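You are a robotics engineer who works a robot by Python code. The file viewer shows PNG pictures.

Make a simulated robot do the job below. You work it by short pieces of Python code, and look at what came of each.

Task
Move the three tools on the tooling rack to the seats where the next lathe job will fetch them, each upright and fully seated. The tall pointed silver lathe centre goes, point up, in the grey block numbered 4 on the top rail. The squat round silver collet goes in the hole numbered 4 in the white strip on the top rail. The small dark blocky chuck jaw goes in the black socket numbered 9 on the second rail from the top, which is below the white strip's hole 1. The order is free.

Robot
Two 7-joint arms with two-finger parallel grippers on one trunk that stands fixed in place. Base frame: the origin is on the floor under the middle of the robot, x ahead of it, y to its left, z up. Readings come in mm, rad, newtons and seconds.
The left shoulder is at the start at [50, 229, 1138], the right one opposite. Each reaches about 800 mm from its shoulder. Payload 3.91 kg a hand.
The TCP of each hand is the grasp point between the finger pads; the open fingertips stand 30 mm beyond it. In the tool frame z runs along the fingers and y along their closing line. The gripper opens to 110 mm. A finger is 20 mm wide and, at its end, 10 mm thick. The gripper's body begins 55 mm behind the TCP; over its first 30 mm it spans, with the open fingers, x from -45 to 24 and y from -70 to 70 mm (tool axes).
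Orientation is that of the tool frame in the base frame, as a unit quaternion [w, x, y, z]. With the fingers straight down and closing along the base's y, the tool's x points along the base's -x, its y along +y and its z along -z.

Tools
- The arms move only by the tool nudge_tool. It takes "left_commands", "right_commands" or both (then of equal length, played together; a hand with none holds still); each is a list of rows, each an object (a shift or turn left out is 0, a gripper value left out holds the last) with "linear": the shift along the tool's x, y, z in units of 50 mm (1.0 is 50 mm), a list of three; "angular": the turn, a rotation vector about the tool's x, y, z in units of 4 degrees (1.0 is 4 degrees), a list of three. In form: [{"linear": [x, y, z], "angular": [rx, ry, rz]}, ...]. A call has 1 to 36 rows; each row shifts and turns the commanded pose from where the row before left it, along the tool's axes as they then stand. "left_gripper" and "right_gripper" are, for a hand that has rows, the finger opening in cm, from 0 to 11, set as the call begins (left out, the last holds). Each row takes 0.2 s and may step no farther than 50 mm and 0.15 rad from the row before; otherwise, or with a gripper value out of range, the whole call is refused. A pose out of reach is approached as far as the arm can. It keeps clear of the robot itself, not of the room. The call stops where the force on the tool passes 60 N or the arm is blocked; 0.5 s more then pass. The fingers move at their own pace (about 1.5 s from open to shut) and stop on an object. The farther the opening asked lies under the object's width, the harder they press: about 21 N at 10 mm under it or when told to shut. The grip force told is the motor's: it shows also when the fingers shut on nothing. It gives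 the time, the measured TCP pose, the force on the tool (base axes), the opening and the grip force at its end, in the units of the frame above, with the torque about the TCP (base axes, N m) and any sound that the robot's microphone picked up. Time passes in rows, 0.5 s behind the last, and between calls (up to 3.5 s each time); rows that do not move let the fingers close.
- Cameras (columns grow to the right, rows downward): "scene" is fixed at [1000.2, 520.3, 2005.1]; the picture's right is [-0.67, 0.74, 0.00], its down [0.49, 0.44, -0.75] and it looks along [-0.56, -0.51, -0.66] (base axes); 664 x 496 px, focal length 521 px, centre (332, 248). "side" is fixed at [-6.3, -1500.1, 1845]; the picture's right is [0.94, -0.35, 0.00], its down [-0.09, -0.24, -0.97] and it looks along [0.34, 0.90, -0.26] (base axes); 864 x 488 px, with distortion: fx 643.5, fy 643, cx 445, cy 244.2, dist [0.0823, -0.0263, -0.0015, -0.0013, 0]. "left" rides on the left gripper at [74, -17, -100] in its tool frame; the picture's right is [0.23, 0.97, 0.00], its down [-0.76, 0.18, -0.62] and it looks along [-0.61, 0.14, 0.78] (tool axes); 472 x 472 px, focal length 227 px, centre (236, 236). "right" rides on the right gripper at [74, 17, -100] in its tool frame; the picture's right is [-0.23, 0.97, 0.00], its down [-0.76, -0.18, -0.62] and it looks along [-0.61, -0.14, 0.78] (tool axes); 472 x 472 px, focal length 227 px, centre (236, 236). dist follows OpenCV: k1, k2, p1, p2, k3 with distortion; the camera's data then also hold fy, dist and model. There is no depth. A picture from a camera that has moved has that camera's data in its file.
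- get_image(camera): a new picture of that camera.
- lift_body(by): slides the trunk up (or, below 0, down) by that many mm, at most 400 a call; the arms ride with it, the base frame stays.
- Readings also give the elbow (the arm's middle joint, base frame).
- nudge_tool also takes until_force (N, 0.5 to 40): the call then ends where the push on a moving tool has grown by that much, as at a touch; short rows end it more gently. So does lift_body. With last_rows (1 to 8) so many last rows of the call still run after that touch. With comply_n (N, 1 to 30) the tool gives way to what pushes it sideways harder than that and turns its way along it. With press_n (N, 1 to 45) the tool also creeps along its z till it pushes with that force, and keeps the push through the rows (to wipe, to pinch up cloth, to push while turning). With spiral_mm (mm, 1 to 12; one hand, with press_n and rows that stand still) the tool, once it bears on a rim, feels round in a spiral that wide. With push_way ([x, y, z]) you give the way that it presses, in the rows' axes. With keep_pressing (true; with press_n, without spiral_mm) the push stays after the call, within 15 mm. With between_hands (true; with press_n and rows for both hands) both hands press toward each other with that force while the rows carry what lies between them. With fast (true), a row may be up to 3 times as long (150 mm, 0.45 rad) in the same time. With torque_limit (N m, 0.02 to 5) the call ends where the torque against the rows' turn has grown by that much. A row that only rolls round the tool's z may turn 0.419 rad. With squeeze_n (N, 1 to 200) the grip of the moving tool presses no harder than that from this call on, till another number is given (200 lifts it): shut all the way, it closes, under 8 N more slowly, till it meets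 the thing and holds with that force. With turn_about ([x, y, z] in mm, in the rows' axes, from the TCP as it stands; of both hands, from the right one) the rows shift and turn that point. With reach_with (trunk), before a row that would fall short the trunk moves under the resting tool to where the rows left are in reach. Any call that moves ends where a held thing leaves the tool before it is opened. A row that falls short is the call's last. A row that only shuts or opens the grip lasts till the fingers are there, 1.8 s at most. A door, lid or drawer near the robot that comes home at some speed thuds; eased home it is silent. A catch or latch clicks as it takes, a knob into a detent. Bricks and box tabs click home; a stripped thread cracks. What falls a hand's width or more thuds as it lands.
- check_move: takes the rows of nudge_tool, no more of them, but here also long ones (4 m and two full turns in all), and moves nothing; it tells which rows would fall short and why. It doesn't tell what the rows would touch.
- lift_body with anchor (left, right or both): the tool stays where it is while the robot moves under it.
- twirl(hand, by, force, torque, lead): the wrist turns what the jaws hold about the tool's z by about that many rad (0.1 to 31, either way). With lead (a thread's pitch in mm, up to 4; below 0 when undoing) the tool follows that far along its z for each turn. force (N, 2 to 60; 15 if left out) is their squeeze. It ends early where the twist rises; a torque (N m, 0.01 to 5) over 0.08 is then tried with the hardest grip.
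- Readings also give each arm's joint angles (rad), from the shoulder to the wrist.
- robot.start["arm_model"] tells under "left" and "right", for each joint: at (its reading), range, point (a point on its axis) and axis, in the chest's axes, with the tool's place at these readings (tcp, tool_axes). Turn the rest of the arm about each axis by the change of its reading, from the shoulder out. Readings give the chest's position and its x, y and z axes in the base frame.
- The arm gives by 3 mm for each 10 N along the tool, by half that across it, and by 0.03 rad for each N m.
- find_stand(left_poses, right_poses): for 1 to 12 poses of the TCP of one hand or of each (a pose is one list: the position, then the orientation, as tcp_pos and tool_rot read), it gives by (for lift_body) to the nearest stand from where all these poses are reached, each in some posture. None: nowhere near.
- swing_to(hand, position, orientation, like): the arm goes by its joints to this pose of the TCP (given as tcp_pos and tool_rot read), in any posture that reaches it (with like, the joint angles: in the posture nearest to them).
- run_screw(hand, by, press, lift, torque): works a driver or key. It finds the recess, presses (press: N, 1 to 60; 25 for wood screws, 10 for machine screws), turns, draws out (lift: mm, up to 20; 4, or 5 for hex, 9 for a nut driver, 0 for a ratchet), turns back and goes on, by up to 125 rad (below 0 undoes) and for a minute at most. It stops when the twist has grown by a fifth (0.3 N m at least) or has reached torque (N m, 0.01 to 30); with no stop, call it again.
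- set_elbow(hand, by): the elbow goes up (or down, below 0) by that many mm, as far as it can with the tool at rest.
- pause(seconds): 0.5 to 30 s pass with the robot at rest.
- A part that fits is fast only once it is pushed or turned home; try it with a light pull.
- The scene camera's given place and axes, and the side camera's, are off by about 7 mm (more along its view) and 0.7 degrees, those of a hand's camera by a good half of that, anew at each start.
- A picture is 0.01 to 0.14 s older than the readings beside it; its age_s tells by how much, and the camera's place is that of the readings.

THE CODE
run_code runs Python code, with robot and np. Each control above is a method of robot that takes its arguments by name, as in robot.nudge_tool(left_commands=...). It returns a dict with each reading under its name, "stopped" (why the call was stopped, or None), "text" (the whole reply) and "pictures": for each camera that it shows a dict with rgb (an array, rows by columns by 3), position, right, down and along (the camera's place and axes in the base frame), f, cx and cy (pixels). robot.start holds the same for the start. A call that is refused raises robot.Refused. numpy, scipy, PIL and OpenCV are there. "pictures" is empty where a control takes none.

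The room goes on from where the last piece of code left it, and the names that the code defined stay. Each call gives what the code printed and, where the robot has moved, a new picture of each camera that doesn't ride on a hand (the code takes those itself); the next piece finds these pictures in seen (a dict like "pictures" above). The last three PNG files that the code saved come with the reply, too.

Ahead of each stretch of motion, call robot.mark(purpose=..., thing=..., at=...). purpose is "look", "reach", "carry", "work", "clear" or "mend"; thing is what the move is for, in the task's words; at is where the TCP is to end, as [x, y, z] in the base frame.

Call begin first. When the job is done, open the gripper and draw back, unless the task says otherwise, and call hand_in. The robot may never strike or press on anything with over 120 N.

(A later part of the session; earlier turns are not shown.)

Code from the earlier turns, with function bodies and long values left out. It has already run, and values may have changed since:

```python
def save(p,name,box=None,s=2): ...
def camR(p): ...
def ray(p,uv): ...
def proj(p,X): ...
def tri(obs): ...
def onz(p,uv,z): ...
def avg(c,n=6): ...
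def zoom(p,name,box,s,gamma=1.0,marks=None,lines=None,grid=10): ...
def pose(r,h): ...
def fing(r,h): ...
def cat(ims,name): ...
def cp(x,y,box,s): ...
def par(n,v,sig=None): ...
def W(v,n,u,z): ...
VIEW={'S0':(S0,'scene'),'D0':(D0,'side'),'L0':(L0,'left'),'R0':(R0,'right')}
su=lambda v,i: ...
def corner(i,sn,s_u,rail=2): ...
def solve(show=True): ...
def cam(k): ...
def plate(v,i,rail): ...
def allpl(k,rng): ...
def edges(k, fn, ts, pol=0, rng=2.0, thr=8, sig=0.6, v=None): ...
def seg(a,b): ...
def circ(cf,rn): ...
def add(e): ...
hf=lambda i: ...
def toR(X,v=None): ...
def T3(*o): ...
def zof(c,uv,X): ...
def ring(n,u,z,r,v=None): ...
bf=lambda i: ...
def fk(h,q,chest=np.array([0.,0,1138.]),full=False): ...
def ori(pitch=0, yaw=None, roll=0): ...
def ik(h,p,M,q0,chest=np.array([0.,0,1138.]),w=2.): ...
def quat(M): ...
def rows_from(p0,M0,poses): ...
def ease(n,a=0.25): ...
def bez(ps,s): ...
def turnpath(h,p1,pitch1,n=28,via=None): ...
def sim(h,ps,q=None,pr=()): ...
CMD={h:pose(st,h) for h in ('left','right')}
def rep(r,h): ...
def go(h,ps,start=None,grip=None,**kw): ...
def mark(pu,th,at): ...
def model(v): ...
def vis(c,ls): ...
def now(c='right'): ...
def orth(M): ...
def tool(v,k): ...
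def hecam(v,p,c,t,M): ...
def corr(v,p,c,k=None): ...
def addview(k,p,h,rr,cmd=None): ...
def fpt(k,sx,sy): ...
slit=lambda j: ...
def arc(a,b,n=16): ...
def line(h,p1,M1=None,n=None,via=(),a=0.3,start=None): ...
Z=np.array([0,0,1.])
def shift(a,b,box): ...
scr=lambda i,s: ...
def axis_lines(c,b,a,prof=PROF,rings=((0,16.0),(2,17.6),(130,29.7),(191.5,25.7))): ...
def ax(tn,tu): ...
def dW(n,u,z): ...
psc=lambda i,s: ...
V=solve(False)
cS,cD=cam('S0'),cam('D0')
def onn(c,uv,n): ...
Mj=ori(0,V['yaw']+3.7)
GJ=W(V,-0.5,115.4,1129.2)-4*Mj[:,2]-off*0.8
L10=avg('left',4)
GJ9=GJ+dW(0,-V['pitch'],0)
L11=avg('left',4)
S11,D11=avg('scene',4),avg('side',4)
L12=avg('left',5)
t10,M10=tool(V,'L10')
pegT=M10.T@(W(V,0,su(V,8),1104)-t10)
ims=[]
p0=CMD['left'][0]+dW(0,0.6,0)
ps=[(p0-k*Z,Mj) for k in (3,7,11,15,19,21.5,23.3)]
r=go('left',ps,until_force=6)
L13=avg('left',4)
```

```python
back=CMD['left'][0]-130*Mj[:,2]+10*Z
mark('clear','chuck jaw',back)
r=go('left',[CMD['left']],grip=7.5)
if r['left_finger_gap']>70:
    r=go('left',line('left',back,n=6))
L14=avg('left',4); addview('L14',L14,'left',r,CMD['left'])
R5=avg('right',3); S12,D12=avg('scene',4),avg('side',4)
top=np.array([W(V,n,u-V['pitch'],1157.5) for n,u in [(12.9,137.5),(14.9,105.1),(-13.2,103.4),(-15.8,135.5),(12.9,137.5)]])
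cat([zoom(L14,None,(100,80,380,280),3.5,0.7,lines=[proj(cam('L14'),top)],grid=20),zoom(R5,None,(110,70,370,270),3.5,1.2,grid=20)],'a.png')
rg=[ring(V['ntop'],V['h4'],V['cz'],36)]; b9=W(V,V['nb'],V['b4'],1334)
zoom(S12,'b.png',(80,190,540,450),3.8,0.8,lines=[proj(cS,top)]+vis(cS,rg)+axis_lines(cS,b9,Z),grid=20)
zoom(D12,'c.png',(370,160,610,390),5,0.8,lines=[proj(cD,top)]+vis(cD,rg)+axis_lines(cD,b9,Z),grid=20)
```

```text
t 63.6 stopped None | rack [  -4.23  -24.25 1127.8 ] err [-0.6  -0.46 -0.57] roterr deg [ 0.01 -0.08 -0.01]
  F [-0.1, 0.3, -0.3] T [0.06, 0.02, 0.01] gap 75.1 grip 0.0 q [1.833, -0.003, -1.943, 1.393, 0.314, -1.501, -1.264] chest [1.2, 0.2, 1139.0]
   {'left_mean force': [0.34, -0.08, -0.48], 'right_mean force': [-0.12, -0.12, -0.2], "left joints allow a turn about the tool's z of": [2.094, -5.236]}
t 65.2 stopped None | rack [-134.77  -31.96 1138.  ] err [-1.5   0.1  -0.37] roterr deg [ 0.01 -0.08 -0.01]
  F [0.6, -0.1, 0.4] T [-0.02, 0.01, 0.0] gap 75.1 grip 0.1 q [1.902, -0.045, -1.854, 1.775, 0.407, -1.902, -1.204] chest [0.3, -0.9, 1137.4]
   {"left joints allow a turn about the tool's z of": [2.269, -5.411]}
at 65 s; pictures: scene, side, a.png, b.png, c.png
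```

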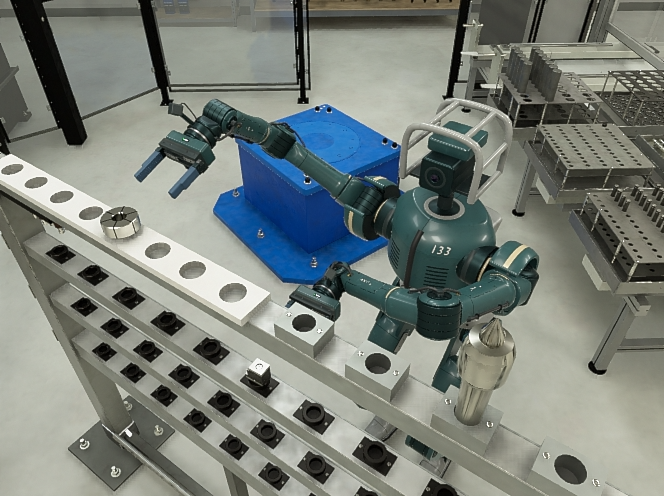

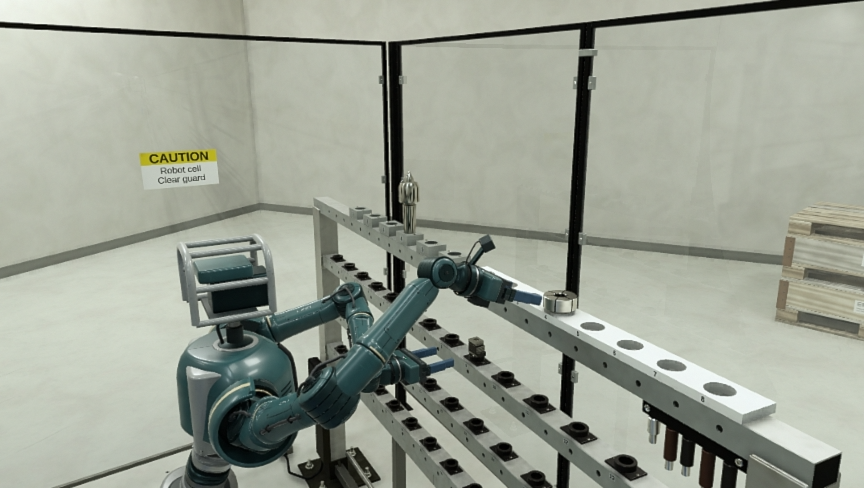

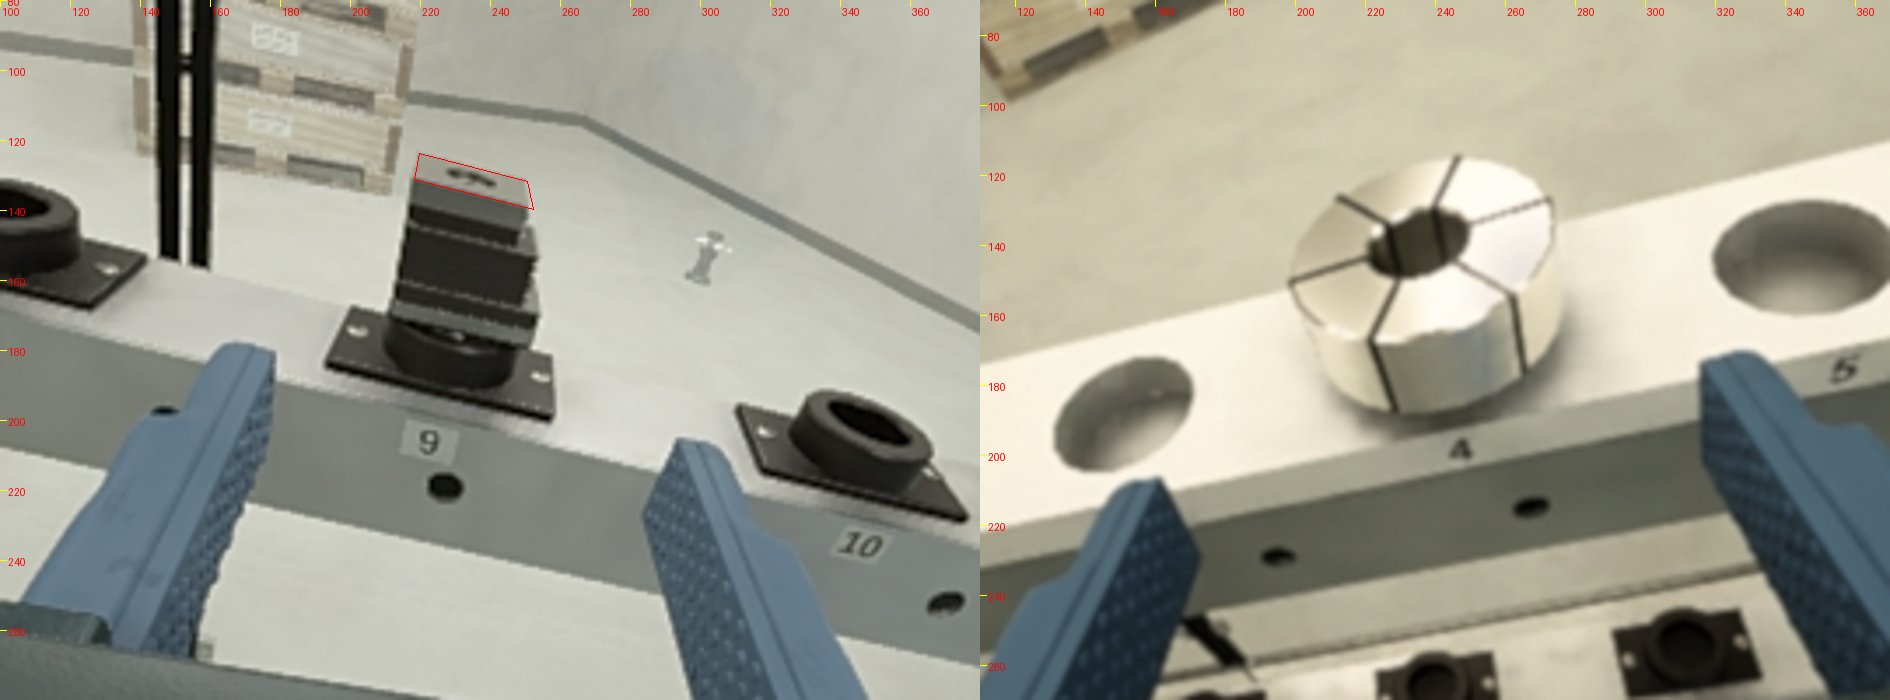

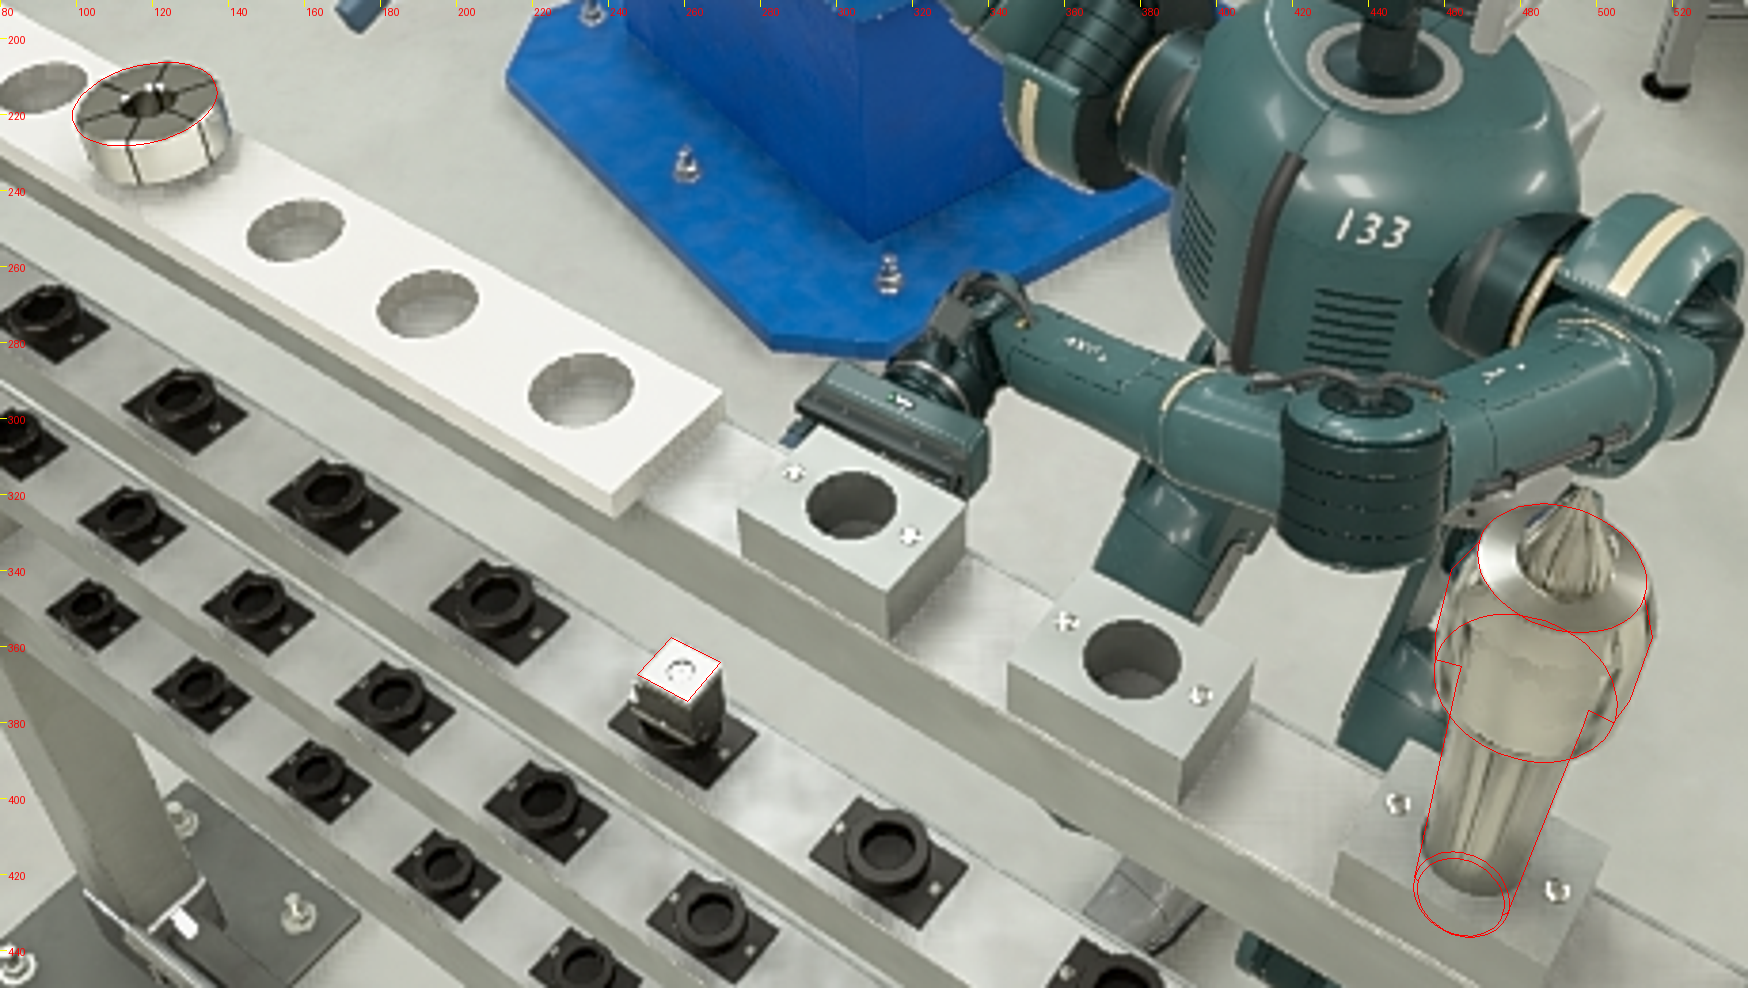

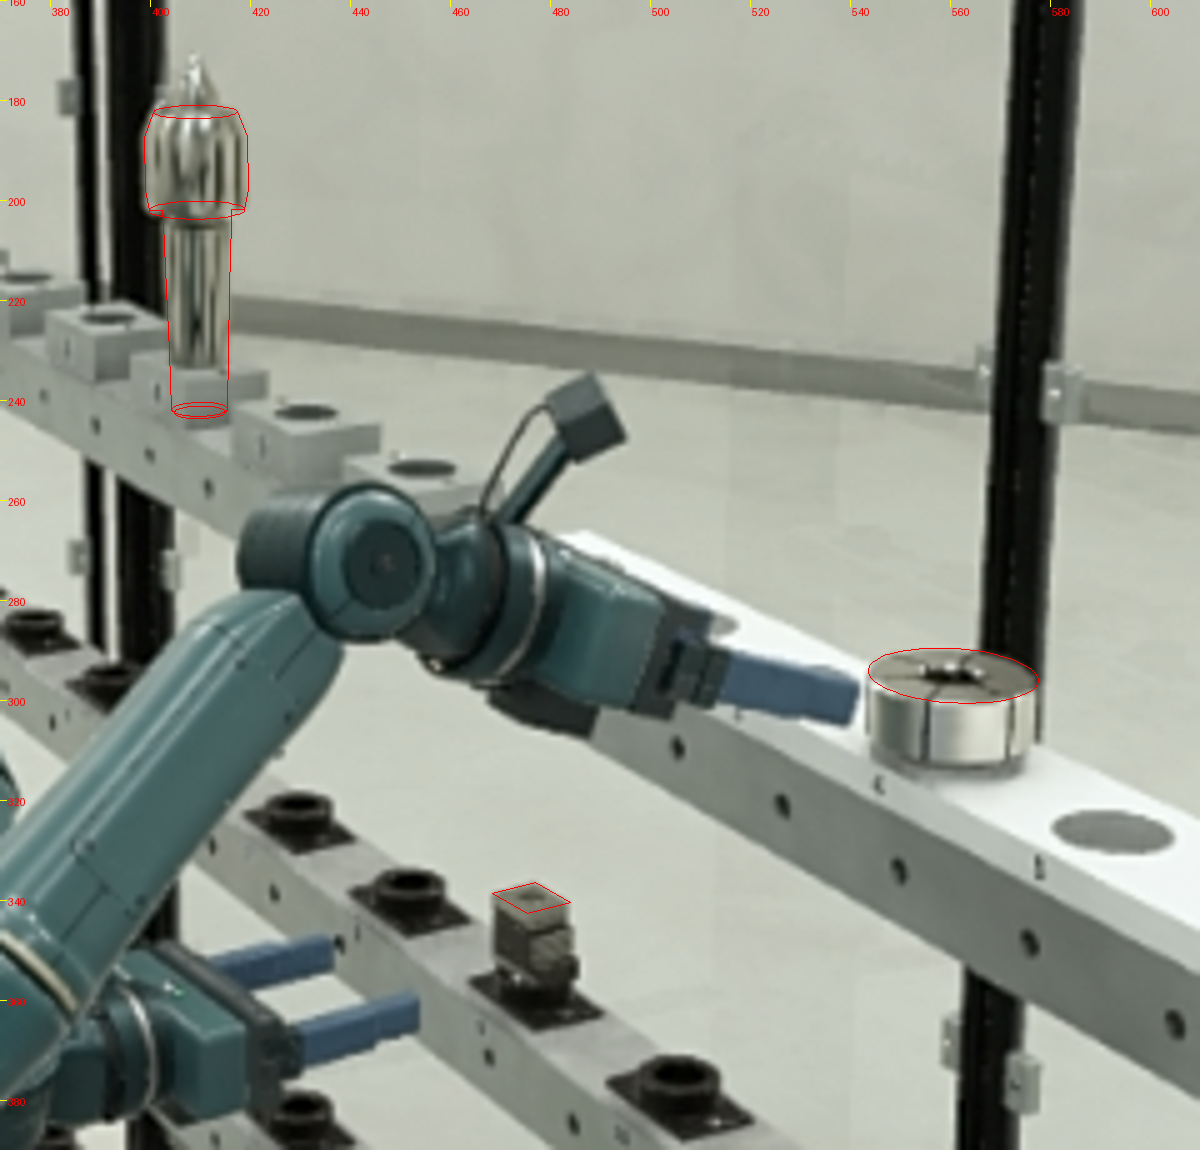

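Request:
hand_in()

```text
Handed in.
```

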